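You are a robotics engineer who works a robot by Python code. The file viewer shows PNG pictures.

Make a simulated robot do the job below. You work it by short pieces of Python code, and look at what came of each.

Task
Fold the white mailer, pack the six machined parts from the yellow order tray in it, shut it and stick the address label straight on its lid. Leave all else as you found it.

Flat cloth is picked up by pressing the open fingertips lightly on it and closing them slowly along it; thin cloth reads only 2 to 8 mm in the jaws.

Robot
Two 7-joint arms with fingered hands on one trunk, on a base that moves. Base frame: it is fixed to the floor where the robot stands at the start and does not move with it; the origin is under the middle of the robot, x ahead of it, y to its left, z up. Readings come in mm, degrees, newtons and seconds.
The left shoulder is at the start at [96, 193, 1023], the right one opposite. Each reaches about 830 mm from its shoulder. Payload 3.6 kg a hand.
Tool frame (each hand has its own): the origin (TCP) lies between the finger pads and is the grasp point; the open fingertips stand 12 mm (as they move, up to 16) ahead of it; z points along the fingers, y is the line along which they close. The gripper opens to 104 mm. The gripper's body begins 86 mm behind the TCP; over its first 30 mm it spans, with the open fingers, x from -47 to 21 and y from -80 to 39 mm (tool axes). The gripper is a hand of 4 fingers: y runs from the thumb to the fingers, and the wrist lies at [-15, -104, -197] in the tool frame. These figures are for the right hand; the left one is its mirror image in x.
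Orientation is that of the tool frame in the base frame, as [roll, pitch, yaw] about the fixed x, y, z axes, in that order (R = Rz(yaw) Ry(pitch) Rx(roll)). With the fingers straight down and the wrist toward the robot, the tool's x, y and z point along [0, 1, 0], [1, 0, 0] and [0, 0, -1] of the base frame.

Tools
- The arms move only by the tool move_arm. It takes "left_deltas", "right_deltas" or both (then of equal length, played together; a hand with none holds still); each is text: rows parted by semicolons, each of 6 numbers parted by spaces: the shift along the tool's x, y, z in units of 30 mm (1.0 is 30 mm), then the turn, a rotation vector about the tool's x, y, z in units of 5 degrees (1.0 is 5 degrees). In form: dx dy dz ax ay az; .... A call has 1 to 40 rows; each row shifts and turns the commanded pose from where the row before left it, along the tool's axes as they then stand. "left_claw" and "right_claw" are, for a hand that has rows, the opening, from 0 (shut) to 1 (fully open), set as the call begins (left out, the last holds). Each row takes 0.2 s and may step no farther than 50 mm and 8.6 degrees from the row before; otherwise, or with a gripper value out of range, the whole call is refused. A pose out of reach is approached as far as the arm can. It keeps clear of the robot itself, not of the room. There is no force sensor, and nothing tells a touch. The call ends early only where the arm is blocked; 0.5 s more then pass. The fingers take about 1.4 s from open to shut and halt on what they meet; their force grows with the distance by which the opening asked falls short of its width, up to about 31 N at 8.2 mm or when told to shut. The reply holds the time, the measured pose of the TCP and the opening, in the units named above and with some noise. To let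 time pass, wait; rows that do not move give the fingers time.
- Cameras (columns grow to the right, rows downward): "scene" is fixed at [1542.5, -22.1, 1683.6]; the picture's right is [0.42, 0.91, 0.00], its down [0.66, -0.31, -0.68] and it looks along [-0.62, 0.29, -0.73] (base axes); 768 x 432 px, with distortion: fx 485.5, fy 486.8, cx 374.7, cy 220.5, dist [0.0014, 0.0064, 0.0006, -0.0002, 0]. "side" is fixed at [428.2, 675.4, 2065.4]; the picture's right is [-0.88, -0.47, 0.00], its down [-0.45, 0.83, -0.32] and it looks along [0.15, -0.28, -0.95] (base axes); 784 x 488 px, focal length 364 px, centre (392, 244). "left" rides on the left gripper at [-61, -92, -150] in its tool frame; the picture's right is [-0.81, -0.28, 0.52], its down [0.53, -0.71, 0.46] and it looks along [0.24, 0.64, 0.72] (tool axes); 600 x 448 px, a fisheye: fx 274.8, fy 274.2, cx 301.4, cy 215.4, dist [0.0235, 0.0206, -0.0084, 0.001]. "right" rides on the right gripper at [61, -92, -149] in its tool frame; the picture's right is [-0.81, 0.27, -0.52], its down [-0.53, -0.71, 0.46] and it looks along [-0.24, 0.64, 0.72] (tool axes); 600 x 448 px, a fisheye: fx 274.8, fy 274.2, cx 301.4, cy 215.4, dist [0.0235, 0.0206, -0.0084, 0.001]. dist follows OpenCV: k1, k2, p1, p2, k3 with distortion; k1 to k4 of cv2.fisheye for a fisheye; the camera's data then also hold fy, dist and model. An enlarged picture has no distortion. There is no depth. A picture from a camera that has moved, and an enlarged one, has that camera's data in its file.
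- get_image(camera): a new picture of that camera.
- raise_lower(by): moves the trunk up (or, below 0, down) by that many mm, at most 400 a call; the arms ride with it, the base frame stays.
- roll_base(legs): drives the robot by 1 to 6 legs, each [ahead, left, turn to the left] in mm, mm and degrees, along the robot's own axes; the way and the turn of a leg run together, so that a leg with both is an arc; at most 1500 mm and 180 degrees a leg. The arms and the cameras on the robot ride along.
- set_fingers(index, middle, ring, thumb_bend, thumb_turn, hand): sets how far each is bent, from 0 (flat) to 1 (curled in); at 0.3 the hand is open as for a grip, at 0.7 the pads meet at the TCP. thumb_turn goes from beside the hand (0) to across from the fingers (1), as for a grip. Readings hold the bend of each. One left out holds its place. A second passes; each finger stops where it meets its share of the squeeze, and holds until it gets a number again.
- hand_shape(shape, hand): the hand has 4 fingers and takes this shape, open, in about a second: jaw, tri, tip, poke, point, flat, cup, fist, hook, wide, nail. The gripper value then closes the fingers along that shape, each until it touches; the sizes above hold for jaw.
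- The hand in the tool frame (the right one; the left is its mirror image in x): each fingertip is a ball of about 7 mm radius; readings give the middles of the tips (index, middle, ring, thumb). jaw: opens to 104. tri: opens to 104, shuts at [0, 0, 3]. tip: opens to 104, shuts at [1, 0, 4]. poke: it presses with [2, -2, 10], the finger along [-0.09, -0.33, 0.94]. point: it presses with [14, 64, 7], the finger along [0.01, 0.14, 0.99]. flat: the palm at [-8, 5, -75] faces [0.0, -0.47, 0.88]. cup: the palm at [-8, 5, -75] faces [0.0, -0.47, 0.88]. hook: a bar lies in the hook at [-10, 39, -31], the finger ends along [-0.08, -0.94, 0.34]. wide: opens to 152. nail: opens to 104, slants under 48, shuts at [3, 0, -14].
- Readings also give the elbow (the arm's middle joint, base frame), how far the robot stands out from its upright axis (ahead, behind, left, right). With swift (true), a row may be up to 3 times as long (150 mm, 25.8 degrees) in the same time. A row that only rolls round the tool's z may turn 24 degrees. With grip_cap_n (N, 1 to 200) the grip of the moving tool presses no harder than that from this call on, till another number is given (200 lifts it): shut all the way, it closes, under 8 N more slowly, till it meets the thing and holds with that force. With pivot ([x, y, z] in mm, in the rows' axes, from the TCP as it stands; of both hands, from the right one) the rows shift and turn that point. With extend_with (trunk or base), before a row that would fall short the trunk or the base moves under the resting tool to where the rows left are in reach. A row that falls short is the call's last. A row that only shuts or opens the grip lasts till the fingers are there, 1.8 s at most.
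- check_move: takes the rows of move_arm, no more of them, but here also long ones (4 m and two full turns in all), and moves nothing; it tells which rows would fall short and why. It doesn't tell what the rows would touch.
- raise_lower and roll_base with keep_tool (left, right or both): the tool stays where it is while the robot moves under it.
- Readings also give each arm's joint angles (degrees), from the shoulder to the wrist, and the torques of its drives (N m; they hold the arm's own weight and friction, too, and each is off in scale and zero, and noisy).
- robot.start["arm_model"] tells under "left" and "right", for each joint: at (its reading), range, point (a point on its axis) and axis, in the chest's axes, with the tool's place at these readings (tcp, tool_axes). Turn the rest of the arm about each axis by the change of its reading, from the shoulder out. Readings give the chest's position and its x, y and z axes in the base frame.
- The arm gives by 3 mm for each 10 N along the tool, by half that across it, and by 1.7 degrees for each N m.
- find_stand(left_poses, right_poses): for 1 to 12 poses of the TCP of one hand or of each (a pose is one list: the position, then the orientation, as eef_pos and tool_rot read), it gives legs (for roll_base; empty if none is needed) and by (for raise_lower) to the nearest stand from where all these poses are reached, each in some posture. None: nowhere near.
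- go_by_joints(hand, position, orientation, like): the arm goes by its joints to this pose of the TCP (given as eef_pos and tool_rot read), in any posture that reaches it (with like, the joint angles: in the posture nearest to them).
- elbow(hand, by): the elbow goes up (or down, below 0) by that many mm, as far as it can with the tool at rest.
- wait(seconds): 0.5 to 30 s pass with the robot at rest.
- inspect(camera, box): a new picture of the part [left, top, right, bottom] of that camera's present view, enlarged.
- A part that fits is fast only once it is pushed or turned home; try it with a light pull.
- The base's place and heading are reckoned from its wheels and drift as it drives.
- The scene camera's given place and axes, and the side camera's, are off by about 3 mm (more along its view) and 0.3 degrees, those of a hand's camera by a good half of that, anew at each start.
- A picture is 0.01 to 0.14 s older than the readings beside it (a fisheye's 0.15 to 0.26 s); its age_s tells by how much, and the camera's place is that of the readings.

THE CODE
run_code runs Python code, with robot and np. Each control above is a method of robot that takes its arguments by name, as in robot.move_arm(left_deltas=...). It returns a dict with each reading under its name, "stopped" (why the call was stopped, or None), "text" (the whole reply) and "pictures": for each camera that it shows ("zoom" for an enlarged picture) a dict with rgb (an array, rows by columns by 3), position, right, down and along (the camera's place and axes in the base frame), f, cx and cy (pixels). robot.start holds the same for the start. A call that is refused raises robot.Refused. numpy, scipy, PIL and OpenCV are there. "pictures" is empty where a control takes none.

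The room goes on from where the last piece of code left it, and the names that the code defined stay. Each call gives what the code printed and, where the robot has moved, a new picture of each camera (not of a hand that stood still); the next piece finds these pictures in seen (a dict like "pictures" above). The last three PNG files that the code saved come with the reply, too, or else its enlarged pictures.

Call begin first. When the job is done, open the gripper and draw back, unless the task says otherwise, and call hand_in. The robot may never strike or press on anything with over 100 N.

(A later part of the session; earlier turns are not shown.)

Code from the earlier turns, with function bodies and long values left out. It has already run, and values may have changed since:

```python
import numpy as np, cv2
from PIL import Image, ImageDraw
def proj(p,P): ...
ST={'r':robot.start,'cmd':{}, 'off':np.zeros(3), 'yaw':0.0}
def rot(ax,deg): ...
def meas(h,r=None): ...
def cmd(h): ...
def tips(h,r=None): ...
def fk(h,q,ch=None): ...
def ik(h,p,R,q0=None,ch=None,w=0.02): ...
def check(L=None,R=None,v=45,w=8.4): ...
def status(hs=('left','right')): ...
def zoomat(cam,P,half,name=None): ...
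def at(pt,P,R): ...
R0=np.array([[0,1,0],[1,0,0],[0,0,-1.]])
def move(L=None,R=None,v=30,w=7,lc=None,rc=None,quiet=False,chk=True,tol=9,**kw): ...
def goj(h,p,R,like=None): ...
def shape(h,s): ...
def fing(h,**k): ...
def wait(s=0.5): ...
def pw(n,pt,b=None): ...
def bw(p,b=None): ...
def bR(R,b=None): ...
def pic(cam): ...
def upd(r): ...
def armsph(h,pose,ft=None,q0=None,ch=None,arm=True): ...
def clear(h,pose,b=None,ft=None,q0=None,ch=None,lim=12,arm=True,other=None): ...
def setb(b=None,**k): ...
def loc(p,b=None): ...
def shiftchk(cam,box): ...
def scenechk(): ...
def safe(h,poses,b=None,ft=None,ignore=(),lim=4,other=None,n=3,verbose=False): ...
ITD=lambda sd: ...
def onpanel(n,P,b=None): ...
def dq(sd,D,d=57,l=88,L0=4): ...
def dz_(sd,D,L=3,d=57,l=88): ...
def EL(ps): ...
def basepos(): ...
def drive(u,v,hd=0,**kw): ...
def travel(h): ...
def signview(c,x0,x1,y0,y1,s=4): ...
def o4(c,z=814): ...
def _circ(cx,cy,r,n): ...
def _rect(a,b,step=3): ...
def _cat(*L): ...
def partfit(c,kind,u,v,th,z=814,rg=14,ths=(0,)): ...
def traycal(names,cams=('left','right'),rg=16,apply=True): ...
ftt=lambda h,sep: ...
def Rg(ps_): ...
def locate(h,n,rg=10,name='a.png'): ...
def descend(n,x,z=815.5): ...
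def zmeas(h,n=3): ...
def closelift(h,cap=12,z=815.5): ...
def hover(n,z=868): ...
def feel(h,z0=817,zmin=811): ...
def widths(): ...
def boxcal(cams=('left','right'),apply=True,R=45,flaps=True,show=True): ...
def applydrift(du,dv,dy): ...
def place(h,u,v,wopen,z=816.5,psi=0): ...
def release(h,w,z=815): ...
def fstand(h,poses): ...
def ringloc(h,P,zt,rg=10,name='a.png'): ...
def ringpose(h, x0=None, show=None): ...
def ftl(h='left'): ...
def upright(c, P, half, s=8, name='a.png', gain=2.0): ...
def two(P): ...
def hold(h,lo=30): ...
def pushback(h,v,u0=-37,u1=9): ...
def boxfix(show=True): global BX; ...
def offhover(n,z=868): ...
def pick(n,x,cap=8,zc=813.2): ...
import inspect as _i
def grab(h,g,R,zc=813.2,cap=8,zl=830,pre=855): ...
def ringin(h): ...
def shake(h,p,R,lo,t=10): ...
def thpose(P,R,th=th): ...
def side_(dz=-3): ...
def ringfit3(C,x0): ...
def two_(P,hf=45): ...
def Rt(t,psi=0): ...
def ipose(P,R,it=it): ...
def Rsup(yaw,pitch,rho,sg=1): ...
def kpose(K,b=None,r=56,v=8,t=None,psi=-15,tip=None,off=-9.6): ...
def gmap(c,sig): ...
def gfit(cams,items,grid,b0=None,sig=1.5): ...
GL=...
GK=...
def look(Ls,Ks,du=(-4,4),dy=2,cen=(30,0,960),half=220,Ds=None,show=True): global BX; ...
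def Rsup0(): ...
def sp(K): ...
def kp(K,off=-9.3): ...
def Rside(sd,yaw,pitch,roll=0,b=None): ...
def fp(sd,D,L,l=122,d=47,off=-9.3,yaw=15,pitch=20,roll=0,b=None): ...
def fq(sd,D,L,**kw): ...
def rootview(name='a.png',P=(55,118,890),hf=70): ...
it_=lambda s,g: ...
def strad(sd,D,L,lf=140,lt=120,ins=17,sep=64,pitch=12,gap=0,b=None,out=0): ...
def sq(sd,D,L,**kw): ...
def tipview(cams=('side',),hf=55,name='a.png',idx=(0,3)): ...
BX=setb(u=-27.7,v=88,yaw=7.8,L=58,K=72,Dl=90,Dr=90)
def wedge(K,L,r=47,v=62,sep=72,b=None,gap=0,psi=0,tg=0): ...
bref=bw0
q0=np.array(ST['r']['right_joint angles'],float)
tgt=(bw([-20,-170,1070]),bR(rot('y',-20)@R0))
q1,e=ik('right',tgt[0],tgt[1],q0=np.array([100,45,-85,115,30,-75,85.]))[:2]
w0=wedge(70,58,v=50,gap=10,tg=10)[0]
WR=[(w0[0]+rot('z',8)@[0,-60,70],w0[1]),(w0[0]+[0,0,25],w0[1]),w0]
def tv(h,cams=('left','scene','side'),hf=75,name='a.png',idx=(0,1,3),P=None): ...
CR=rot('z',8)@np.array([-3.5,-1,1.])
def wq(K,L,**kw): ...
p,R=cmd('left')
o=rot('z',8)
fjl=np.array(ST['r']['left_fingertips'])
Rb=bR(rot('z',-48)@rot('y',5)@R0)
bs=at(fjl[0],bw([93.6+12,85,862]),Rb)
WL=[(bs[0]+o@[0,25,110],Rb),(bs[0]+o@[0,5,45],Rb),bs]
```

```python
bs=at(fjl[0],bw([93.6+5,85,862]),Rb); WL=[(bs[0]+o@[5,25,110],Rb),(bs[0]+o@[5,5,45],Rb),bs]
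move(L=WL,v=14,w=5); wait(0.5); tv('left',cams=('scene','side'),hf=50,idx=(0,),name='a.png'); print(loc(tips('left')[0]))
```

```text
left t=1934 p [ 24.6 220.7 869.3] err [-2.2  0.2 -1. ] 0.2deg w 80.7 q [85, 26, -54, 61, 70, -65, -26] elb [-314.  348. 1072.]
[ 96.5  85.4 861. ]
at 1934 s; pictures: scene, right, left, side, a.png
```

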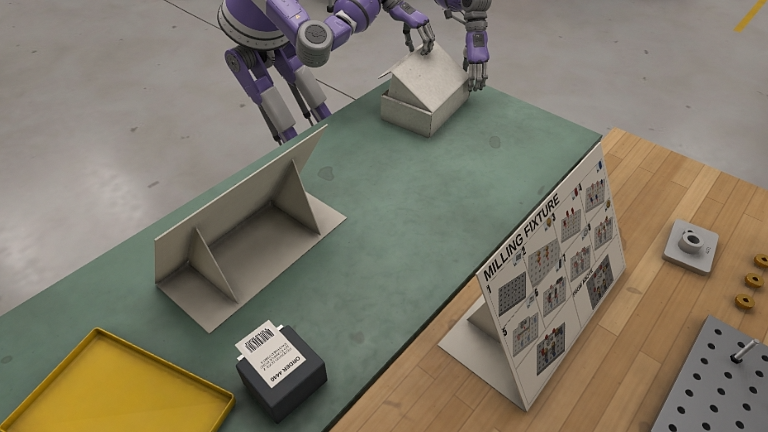

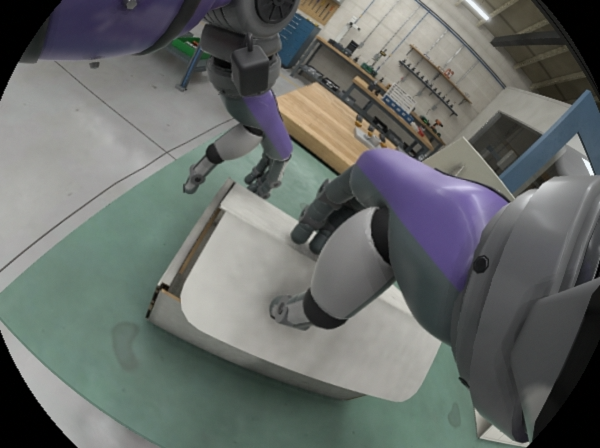

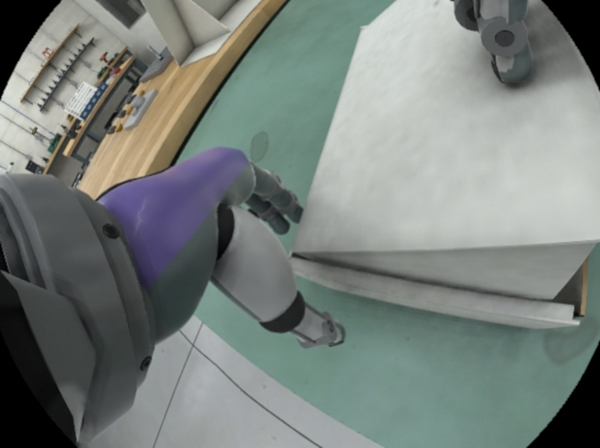

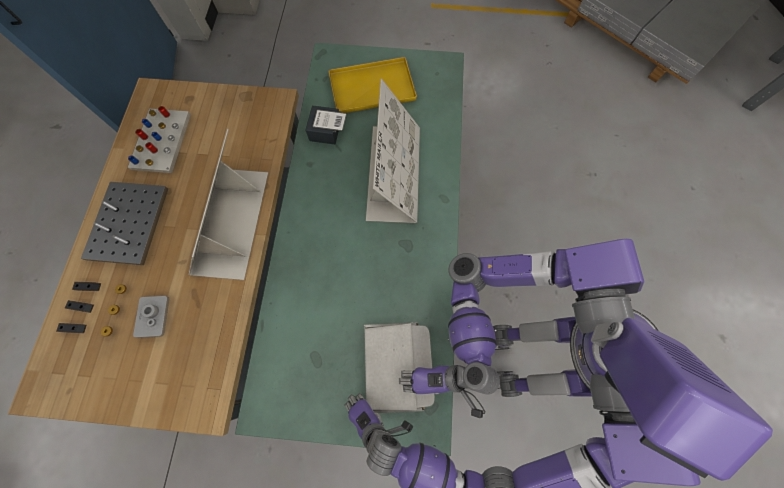

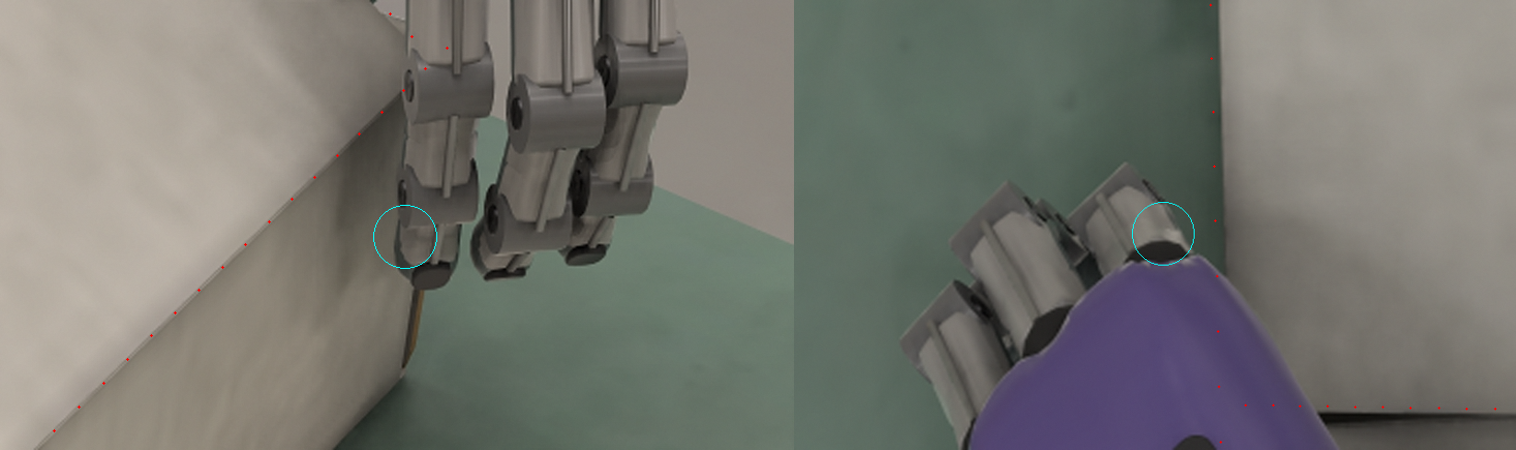

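```python
wait(0.5); status(); print(ST['r']['right_fingertips'],ST['r']['right_bend'],ST['r']['right_shape']); print(ST['r']['text'][-900:])
a,b=look(np.arange(50,66,1.),np.arange(66,90,1.),du=(-4,4),dy=1,cen=(0,0,900)); Image.fromarray(pic('right')['rgb']).save('c.png')
```

```text
left t=1935 p [ 24.6 220.7 869.4] err [-2.2  0.2 -0.9] 0.2deg w 80.7 q [85, 26, -54, 61, 70, -65, -26] elb [-314.  348. 1072.]
right t=1935 p [-103.2  126.1  959.2] err [ 1.5 -0.8 -0.1] 0.2deg w 42.5 q [85, 13, -75, 113, 12, -103, 78] elb [-219. -190. 1051.]
[[5.8, 26.3, 4.0], [-10.9, 27.9, 4.5], [-26.4, 26.3, 0.4], [-0.5, -29.3, 2.8]] [0.55, 0.54, 0.56, 0.53, 1.0] jaw
0.1, 47.5, 4.0], [26.5, 47.6, -0.1], [0.3, -47.7, 3.3]]
left_joint angles: [85.4, 25.5, -54.0, 61.0, 69.6, -65.2, -25.8]
left_joint torques: [18.31, 2.08, 5.25, 2.67, 0.12, 0.44, 0.06]
left_elbow: [-9.1, 764.4, 1072.1]
right_eef_pos: [276.4, 652.9, 959.2]
right_tool_rot: [166.3, -0.1, 122.8]
right_grip_width: 42.5
right_shape: jaw
right_bend: [0.55, 0.54, 0.56, 0.53, 1.0]
right_fingertips: [[5.8, 26.3, 4.0], [-10.9, 27.9, 4.5], [-26.4, 26.3, 0.4], [-0.5, -29.3, 2.8]]
right_joint angles: [85.1, 13.2, -74.8, 113.3, 12.3, -103.4, 78.5]
right_joint torques: [14.37, -1.05, 7.15, 1.76, -0.48, 0.19, 0.09]
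right_elbow: [305.5, 317.9, 1050.8]
trunk travel left (down, up): [-432.0, 104.0]
robot x, y, heading: [-106.6, 330.2, 34.2]
stands out: [714.0, 260.0, 383.0, 299.0]
chest position: [-71.2, 353.9, 1208.4]
chest axes: [[0.7506, 0.5039, -0.4274], [-0.5574, 0.8303, 0.0], [0.3548, 0.2382, 0.9041]]
{'u': -27.7, 'v': 88.0, 'yaw': 7.8, 'L': 60.0, 'K': 71.0, 'Dr': 90, 'Dl': 90}
at 1935 s; pictures: scene, side, a.png, b.png, c.png
```

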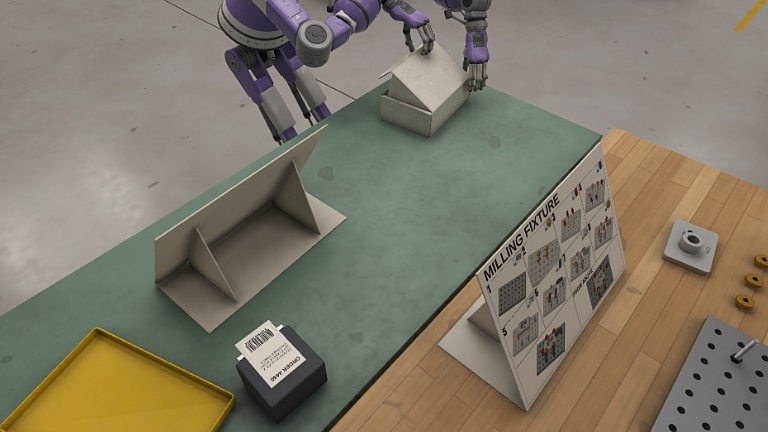

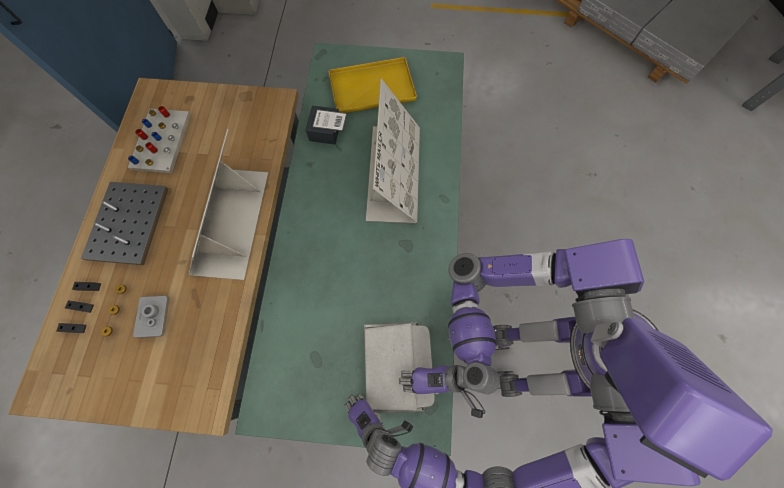

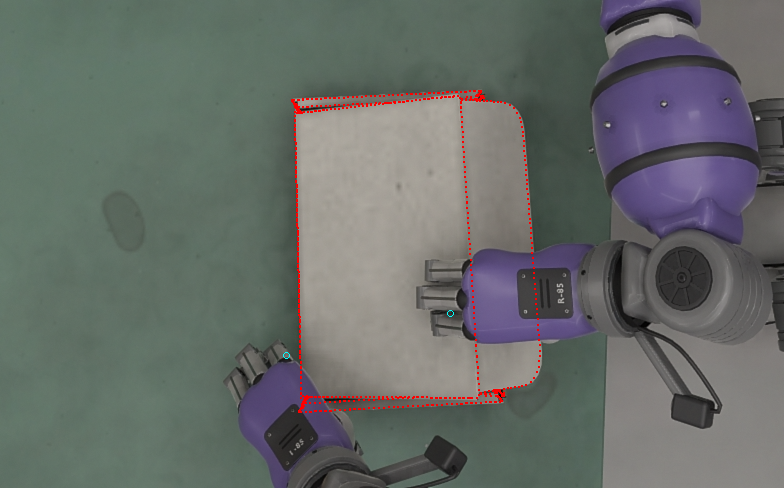

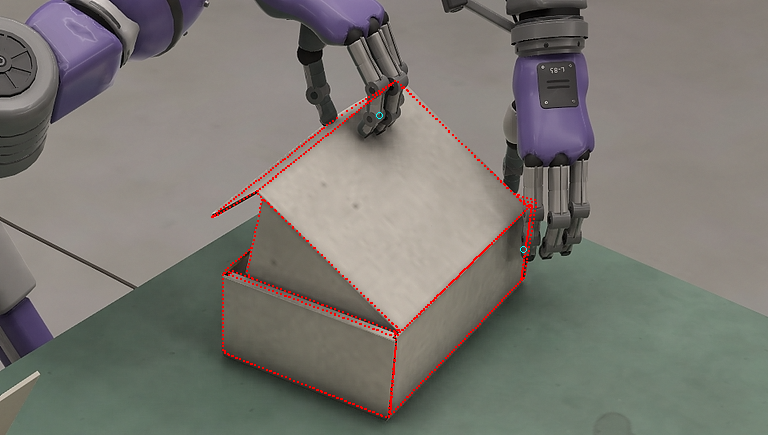

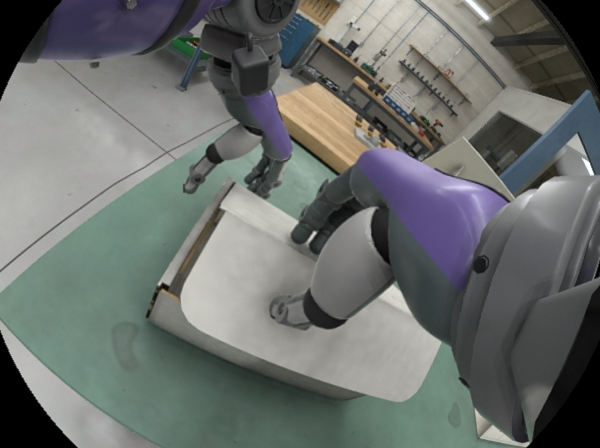

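```python
fing('right',index=0.485,middle=0.48,ring=0.49,thumb_bend=0.47); wait(1.0); print(ST['r']['right_fingertips'],ST['r']['right_bend'])
bs=at(fjl[0],bw([93.6-3.5,85,862]),Rb); move(L=[bs],v=2); wait(2); print(ST['r']['right_fingertips'],ST['r']['left_fingertips'])
a,b=look(np.arange(50,66,1.),np.arange(66,90,1.),du=(-4,4),dy=1,cen=(0,0,900),show=False)
tv('left',cams=('scene','side'),hf=50,idx=(0,),name='a.png'); Image.fromarray(zoomat('left',bw([-75,60,920]),90)['rgb']).save('b.png')
print(onpanel('K',tips('right')[3]-CR)-[329.2,0,0],onpanel('L',tips('right')[1]-CR)-[164.2,0,0])
```

```text
[[5.6, 34.5, 4.0], [-11.0, 36.4, 4.2], [-27.9, 34.1, 0.1], [-0.7, -37.5, 3.4]] [0.49, 0.48, 0.49, 0.47, 1.0]
left t=1938 p [ 14.2 218.1 869.6] err [-4.2 -1.2 -0.7] 0.2deg w 80.7 q [84, 27, -54, 65, 69, -66, -24] elb [-322.  357. 1067.]
[[5.6, 34.5, 4.0], [-11.0, 36.4, 4.2], [-27.9, 34.1, 0.1], [-0.7, -37.5, 3.4]] [[-6.2, 47.2, 4.2], [10.1, 47.5, 4.0], [26.5, 47.6, -0.1], [0.3, -47.7, 3.3]]
{'u': -27.7, 'v': 88.0, 'yaw': 7.8, 'L': 58.0, 'K': 70.0, 'Dr': 90, 'Dl': 90}
[ 48.3  50.9 -11.1] [138.8  40.4  -9.8]
at 1940 s; pictures: scene, right, left, side, a.png, b.png
```

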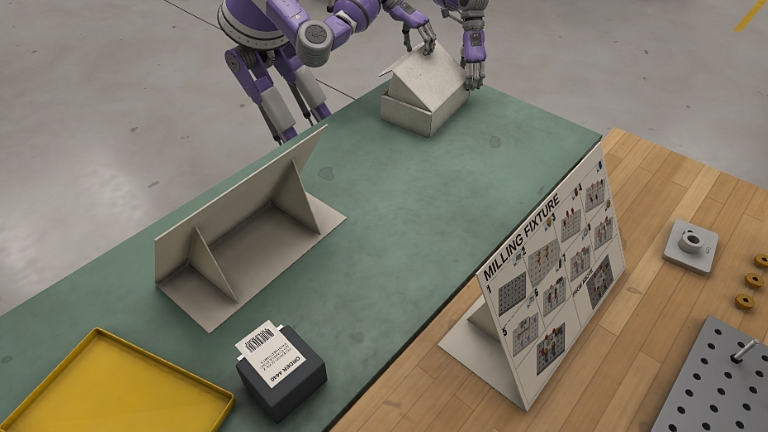

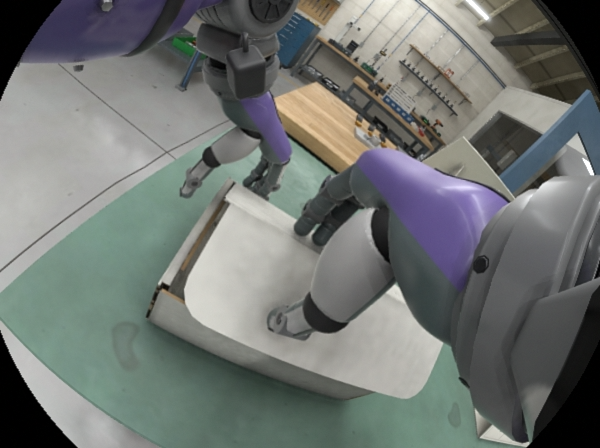

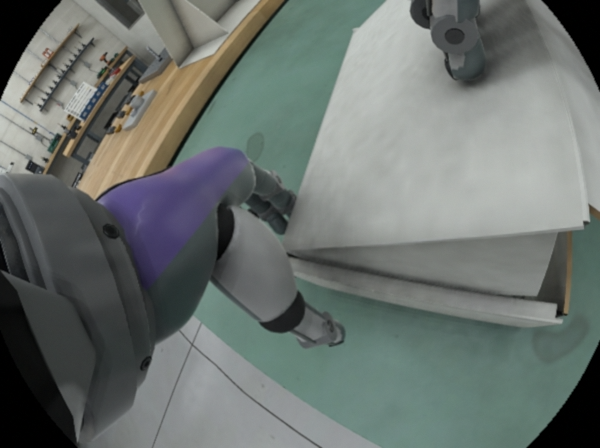

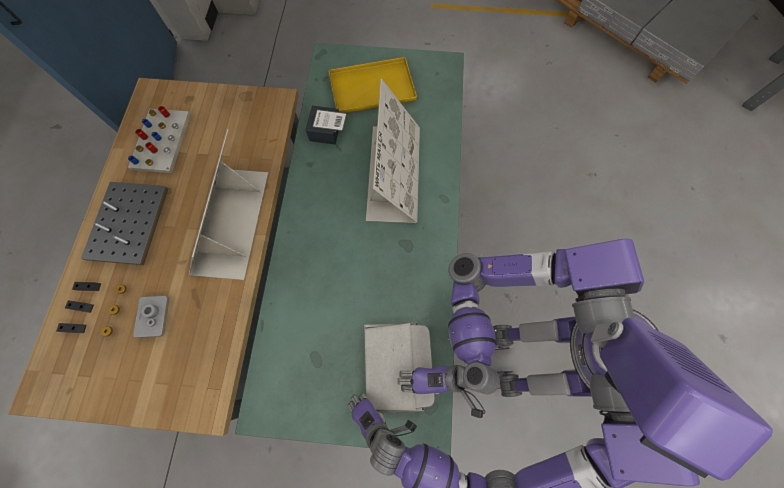

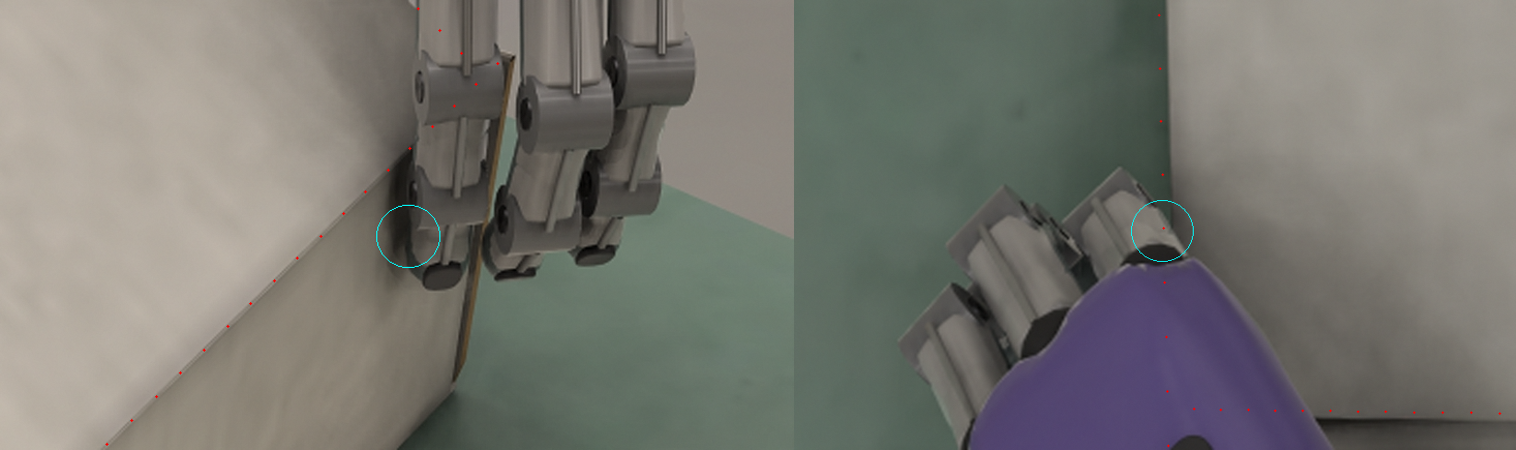

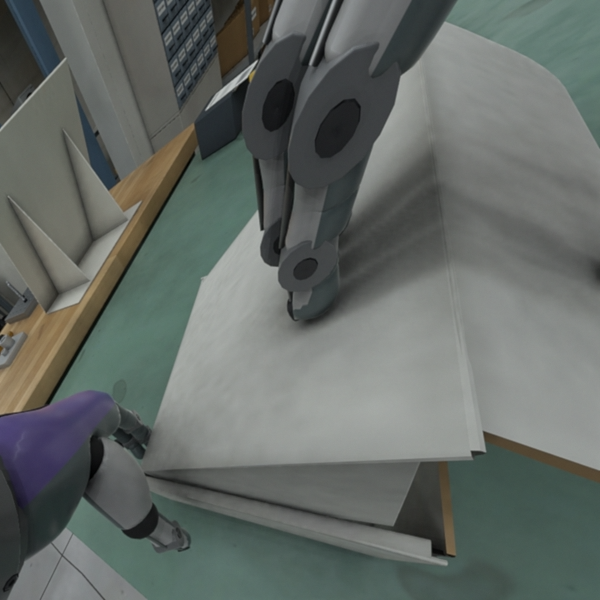

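```python
Ks=list(range(74,108,4)); print(check(R=[wq(K,58) for K in Ks]))
move(R=[wq(K,58) for K in Ks],v=4,w=3); wait(0.6)
a,b=look(np.arange(50,68,1.),np.arange(84,114,1.),du=(-4,10),dy=2,cen=(0,0,900))
Image.fromarray(zoomat('right',bw([-82,85,895]),65)['rgb']).save('c.png'); print(ST['r']['right_fingertips'],ST['r']['left_fingertips'][0])
```

```text
every row is in reach
right fingertips at the last pose, as now bent (base frame): [[317.0, 688.0, 951.0], [327.0, 674.0, 952.0], [332.0, 659.0, 955.0], [263.0, 645.0, 926.0]]
right t=1942 p [-86.9 130.3 942.1] err [-1.9  0.7 -0.4] 0.4deg w 57.6 q [84, 14, -80, 111, 2, -98, 81] elb [-229. -189. 1040.]
{'u': -24.7, 'v': 88.0, 'yaw': 7.3, 'L': 60.0, 'K': 98.0, 'Dr': 90, 'Dl': 90}
[[5.7, 33.7, 4.0], [-11.0, 36.4, 4.2], [-27.2, 35.7, -0.6], [-0.1, -38.9, 4.8]] [-5.4, 48.1, 2.9]
at 1943 s; pictures: scene, right, side, a.png, b.png, c.png
```

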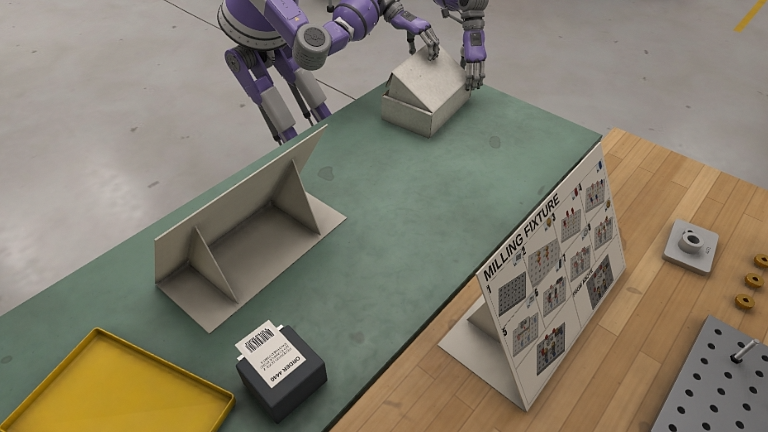

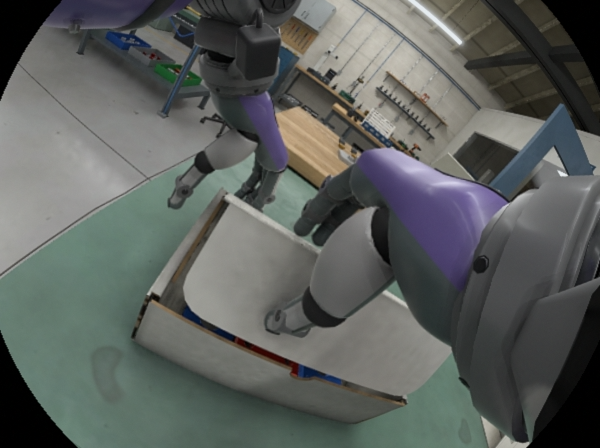

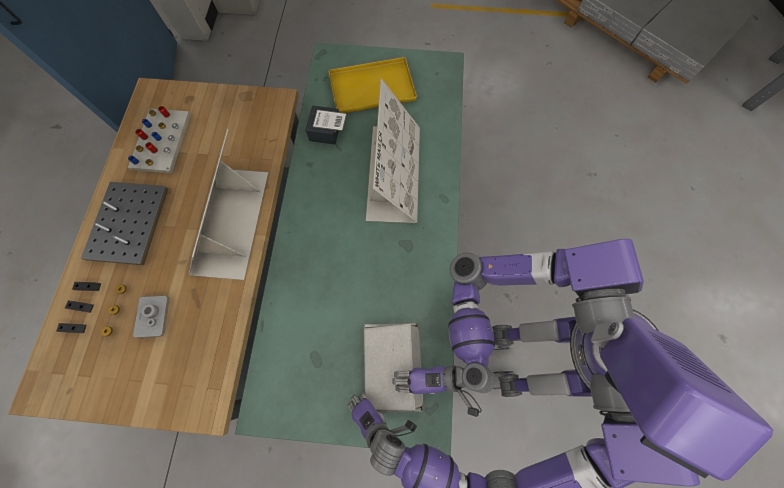

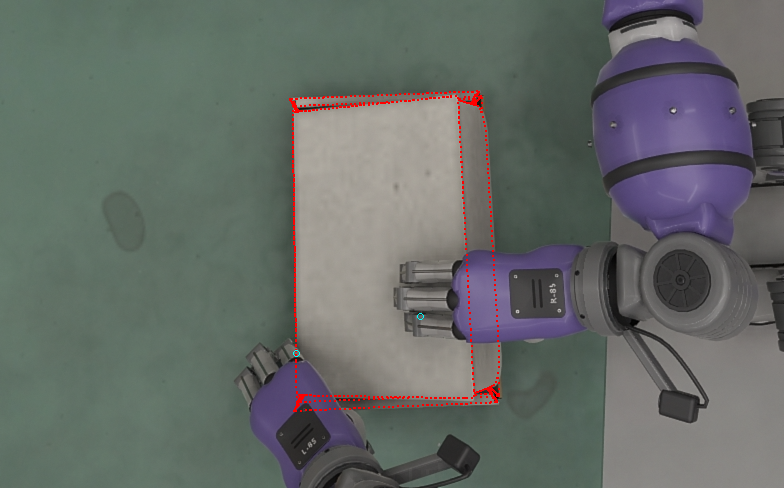

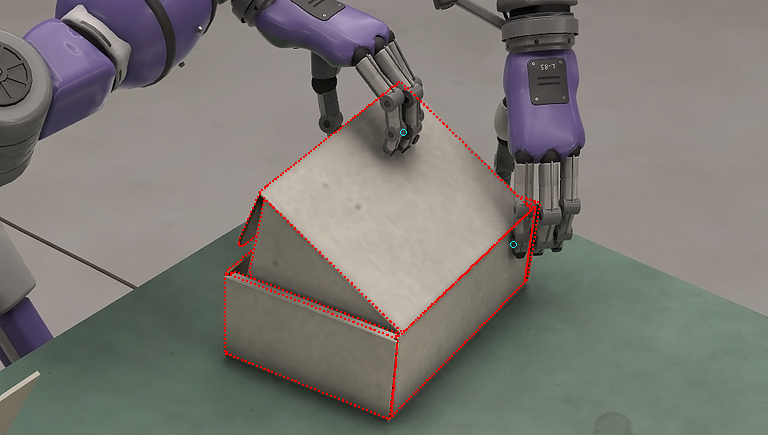

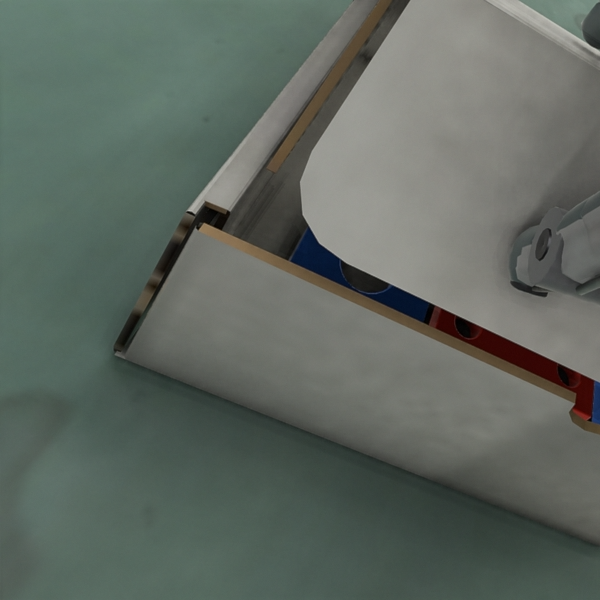

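```python
def edgeview(name='a.png'):
    Image.fromarray(np.hstack([zoomat('side',bw([-85,-80,888]),35)['rgb'][:,150:640],zoomat('side',bw([-85,100,888]),35)['rgb'][:,150:640]])).save(name)
edgeview()
move(R=[wq(K,58) for K in (109,112)],v=2,w=2); wait(0.6); edgeview('b.png')
Image.fromarray(zoomat('right',bw([-82,85,895]),65)['rgb']).save('c.png'); print(ST['r']['right_fingertips'],ST['r']['left_fingertips'][0])
```

```text
right t=1944 p [-81.1 129.7 939.6] err [-0.8 -0.5 -0.4] 0.5deg w 57.3 q [84, 14, -80, 110, 4, -97, 81] elb [-224. -192. 1046.]
[[5.7, 33.7, 4.0], [-11.0, 36.4, 4.2], [-27.2, 35.7, -0.6], [-0.4, -37.4, 3.9]] [-6.2, 46.9, 3.9]
at 1945 s; pictures: scene, right, side, a.png, b.png, c.png
```

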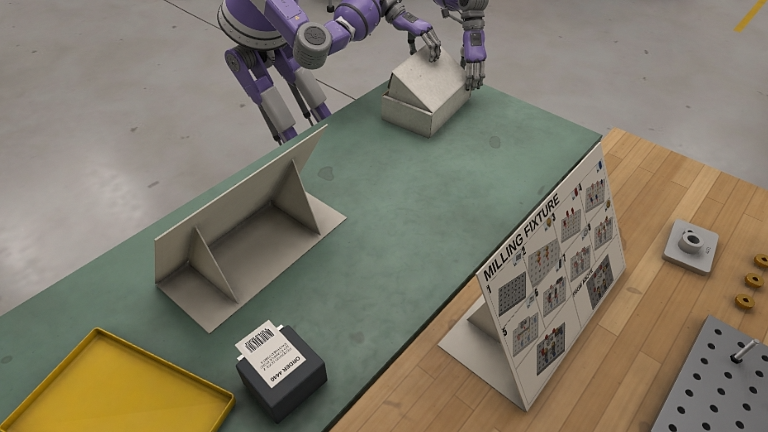

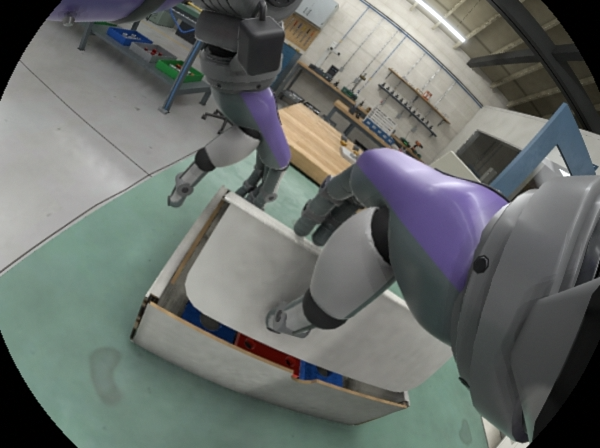

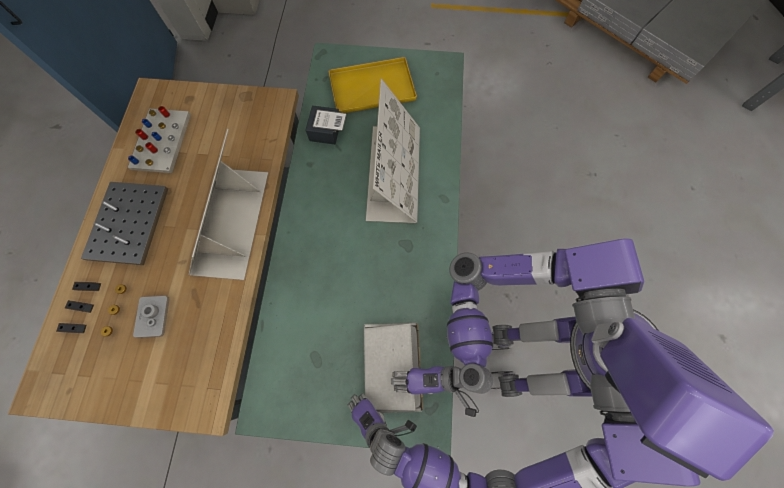

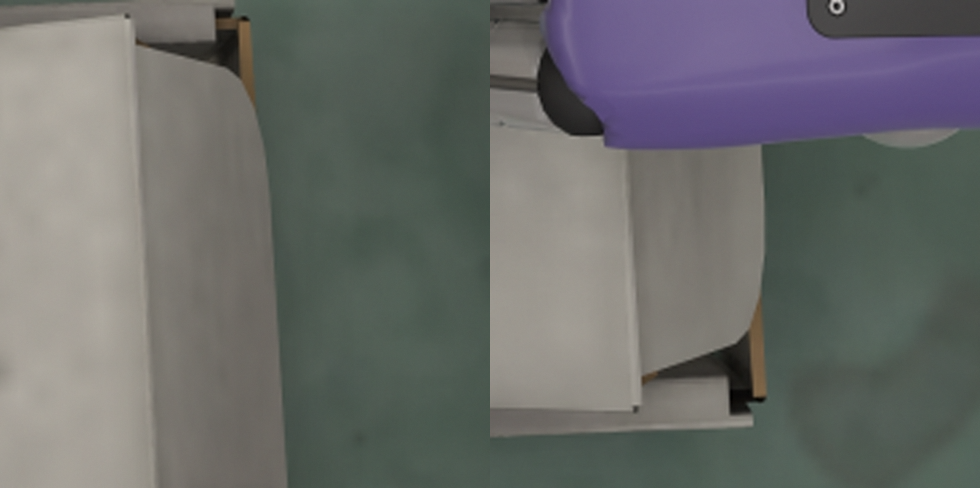

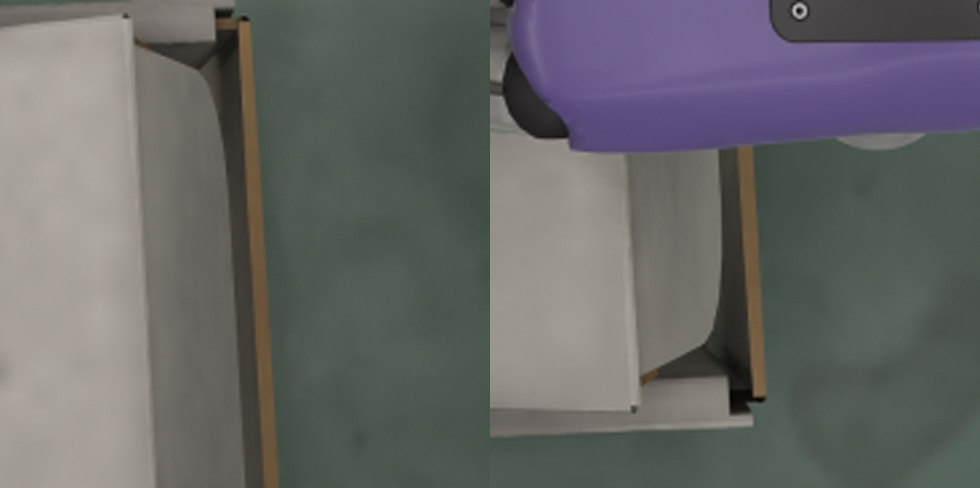

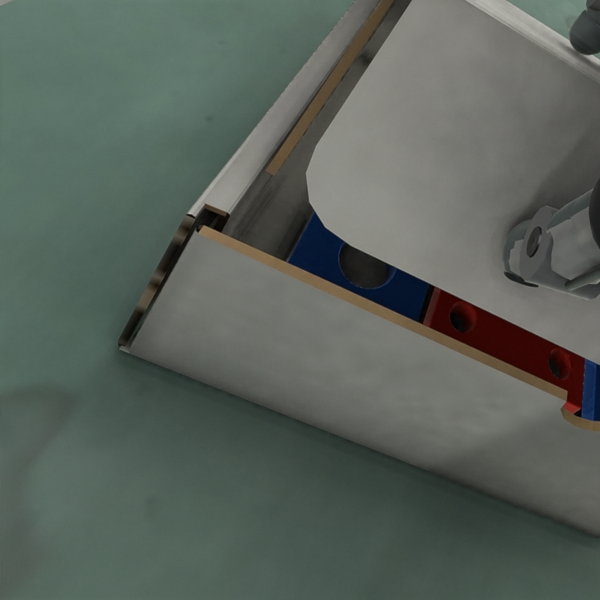

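```python
import inspect as _i
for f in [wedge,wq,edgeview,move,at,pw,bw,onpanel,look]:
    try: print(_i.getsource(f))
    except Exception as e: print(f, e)
print(BX, bref)
status()
```

```text
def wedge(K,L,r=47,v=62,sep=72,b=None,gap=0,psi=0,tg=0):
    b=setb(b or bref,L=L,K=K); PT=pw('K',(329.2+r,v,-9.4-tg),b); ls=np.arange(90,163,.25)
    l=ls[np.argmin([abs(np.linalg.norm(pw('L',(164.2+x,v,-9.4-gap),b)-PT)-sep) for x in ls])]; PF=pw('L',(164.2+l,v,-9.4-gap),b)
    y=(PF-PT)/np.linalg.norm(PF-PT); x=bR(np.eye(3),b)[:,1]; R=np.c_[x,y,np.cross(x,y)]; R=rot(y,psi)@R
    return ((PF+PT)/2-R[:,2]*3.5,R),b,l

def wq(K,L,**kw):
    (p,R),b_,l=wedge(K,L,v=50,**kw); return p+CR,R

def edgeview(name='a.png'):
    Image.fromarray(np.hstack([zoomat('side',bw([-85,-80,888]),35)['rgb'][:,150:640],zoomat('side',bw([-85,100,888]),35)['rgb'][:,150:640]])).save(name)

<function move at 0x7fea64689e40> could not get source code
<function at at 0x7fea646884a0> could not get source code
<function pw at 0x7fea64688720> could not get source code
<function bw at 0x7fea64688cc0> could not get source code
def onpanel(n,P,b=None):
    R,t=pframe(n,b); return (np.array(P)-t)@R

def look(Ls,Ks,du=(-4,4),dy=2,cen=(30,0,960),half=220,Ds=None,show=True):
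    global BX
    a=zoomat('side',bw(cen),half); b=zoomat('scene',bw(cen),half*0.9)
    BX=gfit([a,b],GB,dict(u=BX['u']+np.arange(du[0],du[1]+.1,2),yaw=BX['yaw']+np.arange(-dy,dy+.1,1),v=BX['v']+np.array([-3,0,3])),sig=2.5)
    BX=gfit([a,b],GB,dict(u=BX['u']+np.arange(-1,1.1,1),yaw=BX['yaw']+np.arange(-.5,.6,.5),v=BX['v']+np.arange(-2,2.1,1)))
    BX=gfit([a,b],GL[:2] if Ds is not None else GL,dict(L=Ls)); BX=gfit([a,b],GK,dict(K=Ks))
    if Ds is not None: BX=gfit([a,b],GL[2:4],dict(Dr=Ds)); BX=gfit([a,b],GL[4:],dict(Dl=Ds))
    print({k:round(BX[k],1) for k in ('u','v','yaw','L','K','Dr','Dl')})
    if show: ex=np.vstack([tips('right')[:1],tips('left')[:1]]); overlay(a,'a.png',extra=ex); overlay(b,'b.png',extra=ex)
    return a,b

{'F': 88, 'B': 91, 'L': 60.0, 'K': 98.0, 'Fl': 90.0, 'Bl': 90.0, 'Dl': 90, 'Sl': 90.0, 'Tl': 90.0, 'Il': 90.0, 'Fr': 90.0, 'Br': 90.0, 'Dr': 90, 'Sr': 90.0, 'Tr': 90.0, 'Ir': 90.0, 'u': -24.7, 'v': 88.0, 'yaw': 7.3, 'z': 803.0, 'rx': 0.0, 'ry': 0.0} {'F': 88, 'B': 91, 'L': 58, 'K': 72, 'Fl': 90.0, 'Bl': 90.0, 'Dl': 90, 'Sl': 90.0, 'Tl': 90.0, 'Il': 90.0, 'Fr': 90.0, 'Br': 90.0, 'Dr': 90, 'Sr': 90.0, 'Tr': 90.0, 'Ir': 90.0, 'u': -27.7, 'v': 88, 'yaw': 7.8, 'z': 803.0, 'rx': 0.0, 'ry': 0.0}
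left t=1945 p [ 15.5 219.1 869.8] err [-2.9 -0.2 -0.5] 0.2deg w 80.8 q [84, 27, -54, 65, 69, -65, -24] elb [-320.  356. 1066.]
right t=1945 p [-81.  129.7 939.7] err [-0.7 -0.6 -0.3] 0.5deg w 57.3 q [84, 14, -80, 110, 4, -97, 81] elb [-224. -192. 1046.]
at 1945 s; pictures: none, as the robot has not moved
```

```python
move(R=[wq(111.5,L) for L in (59,60,61,62,63)],v=3)
edgeview('a.png')
Image.fromarray(zoomat('right',bw([-82,85,895]),60)['rgb']).save('b.png')
Image.fromarray(zoomat('scene',bw([0,0,890]),200)['rgb']).save('c.png')
status()
```

```text
right t=1946 p [-86.3 129.8 929.8] err [-1.3  0.2  0.8] 0.5deg w 56.6 q [82, 15, -84, 111, -4, -96, 84] elb [-229. -196. 1034.]
left t=1946 p [ 15.6 219.4 869.6] err [-2.8  0.1 -0.7] 0.3deg w 79.8 q [84, 27, -54, 65, 69, -65, -24] elb [-320.  356. 1066.]
right t=1946 p [-86.3 129.8 929.8] err [-1.3  0.2  0.8] 0.5deg w 56.6 q [82, 15, -84, 111, -4, -96, 84] elb [-229. -196. 1034.]
at 1946 s; pictures: scene, right, side, a.png, b.png, c.png
```

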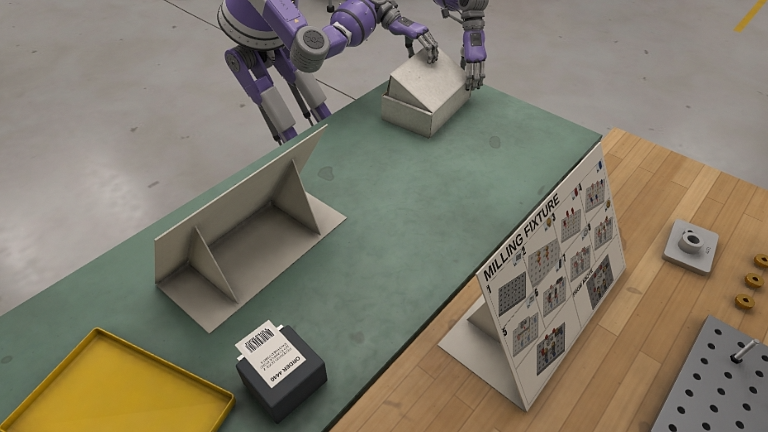

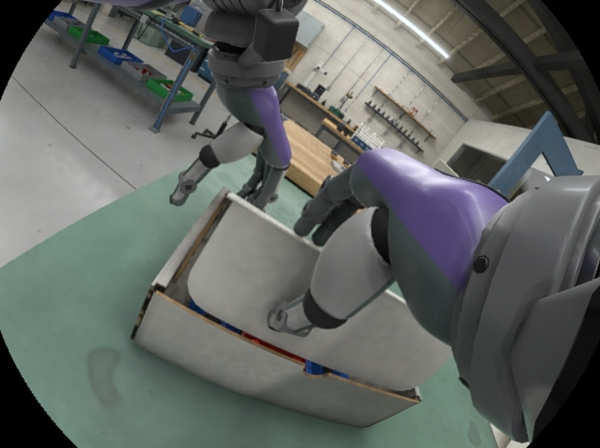

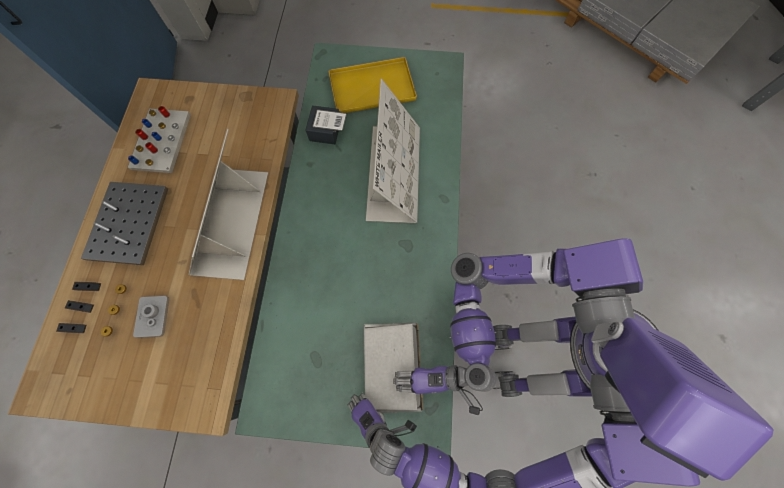

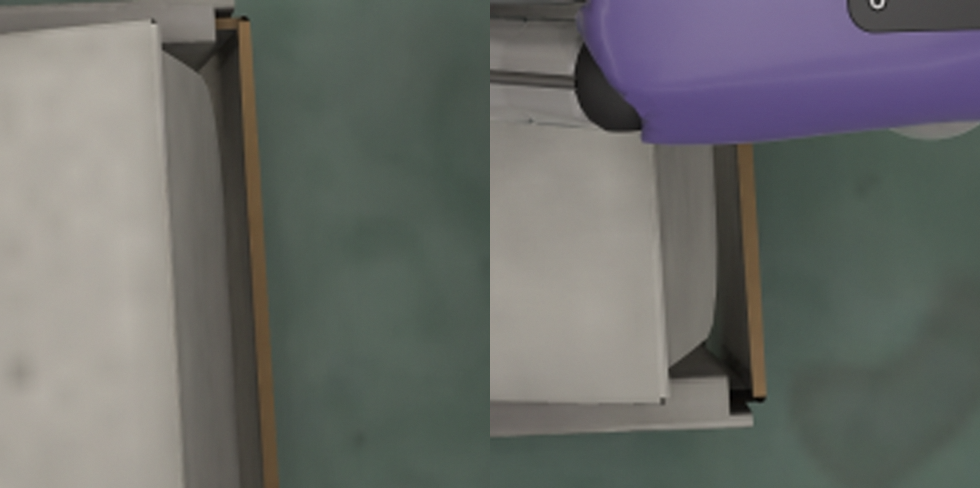

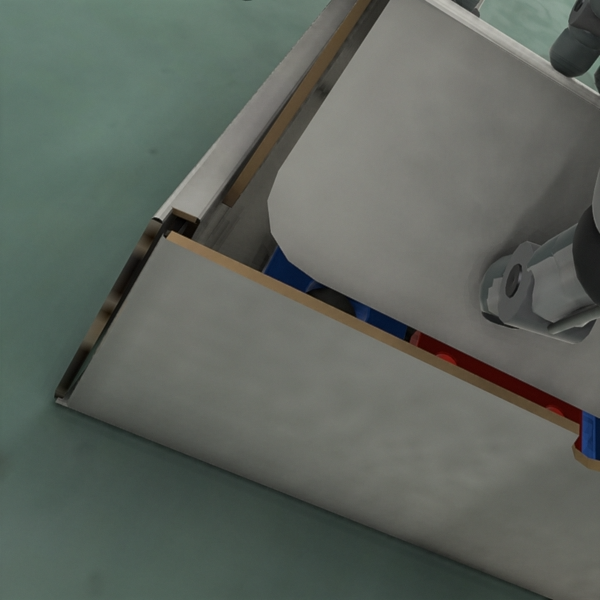

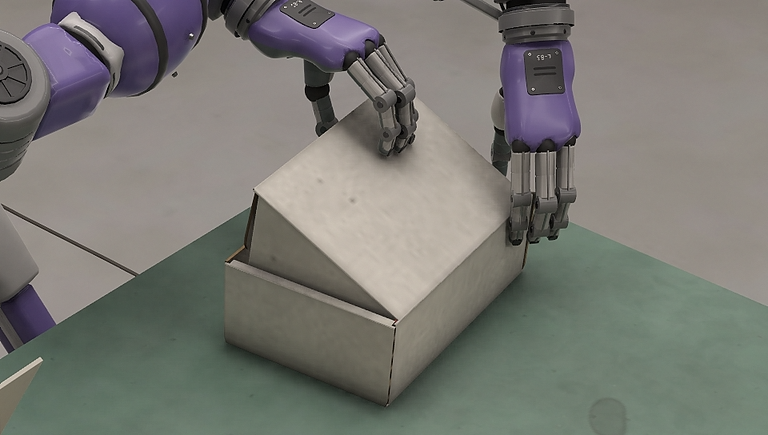

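```python
move(R=[wq(111,L) for L in (64,65,66,67)],v=3)
edgeview('a.png')
Image.fromarray(zoomat('right',bw([-82,60,895]),80)['rgb']).save('b.png')
Image.fromarray(zoomat('scene',bw([0,0,890]),200)['rgb']).save('c.png')
status()
```

```text
right t=1948 p [-88.9 130.3 920.1] err [-0.6  1.1  0.2] 0.3deg w 56.6 q [81, 15, -87, 111, -10, -96, 86] elb [-238. -196. 1024.]
left t=1948 p [ 15.5 219.3 869.7] err [-2.9  0.  -0.6] 0.2deg w 80.1 q [84, 27, -54, 65, 69, -65, -24] elb [-320.  356. 1066.]
right t=1948 p [-88.9 130.3 920.1] err [-0.6  1.1  0.2] 0.3deg w 56.6 q [81, 15, -87, 111, -10, -96, 86] elb [-238. -196. 1024.]
at 1947 s; pictures: scene, right, side, a.png, b.png, c.png
```

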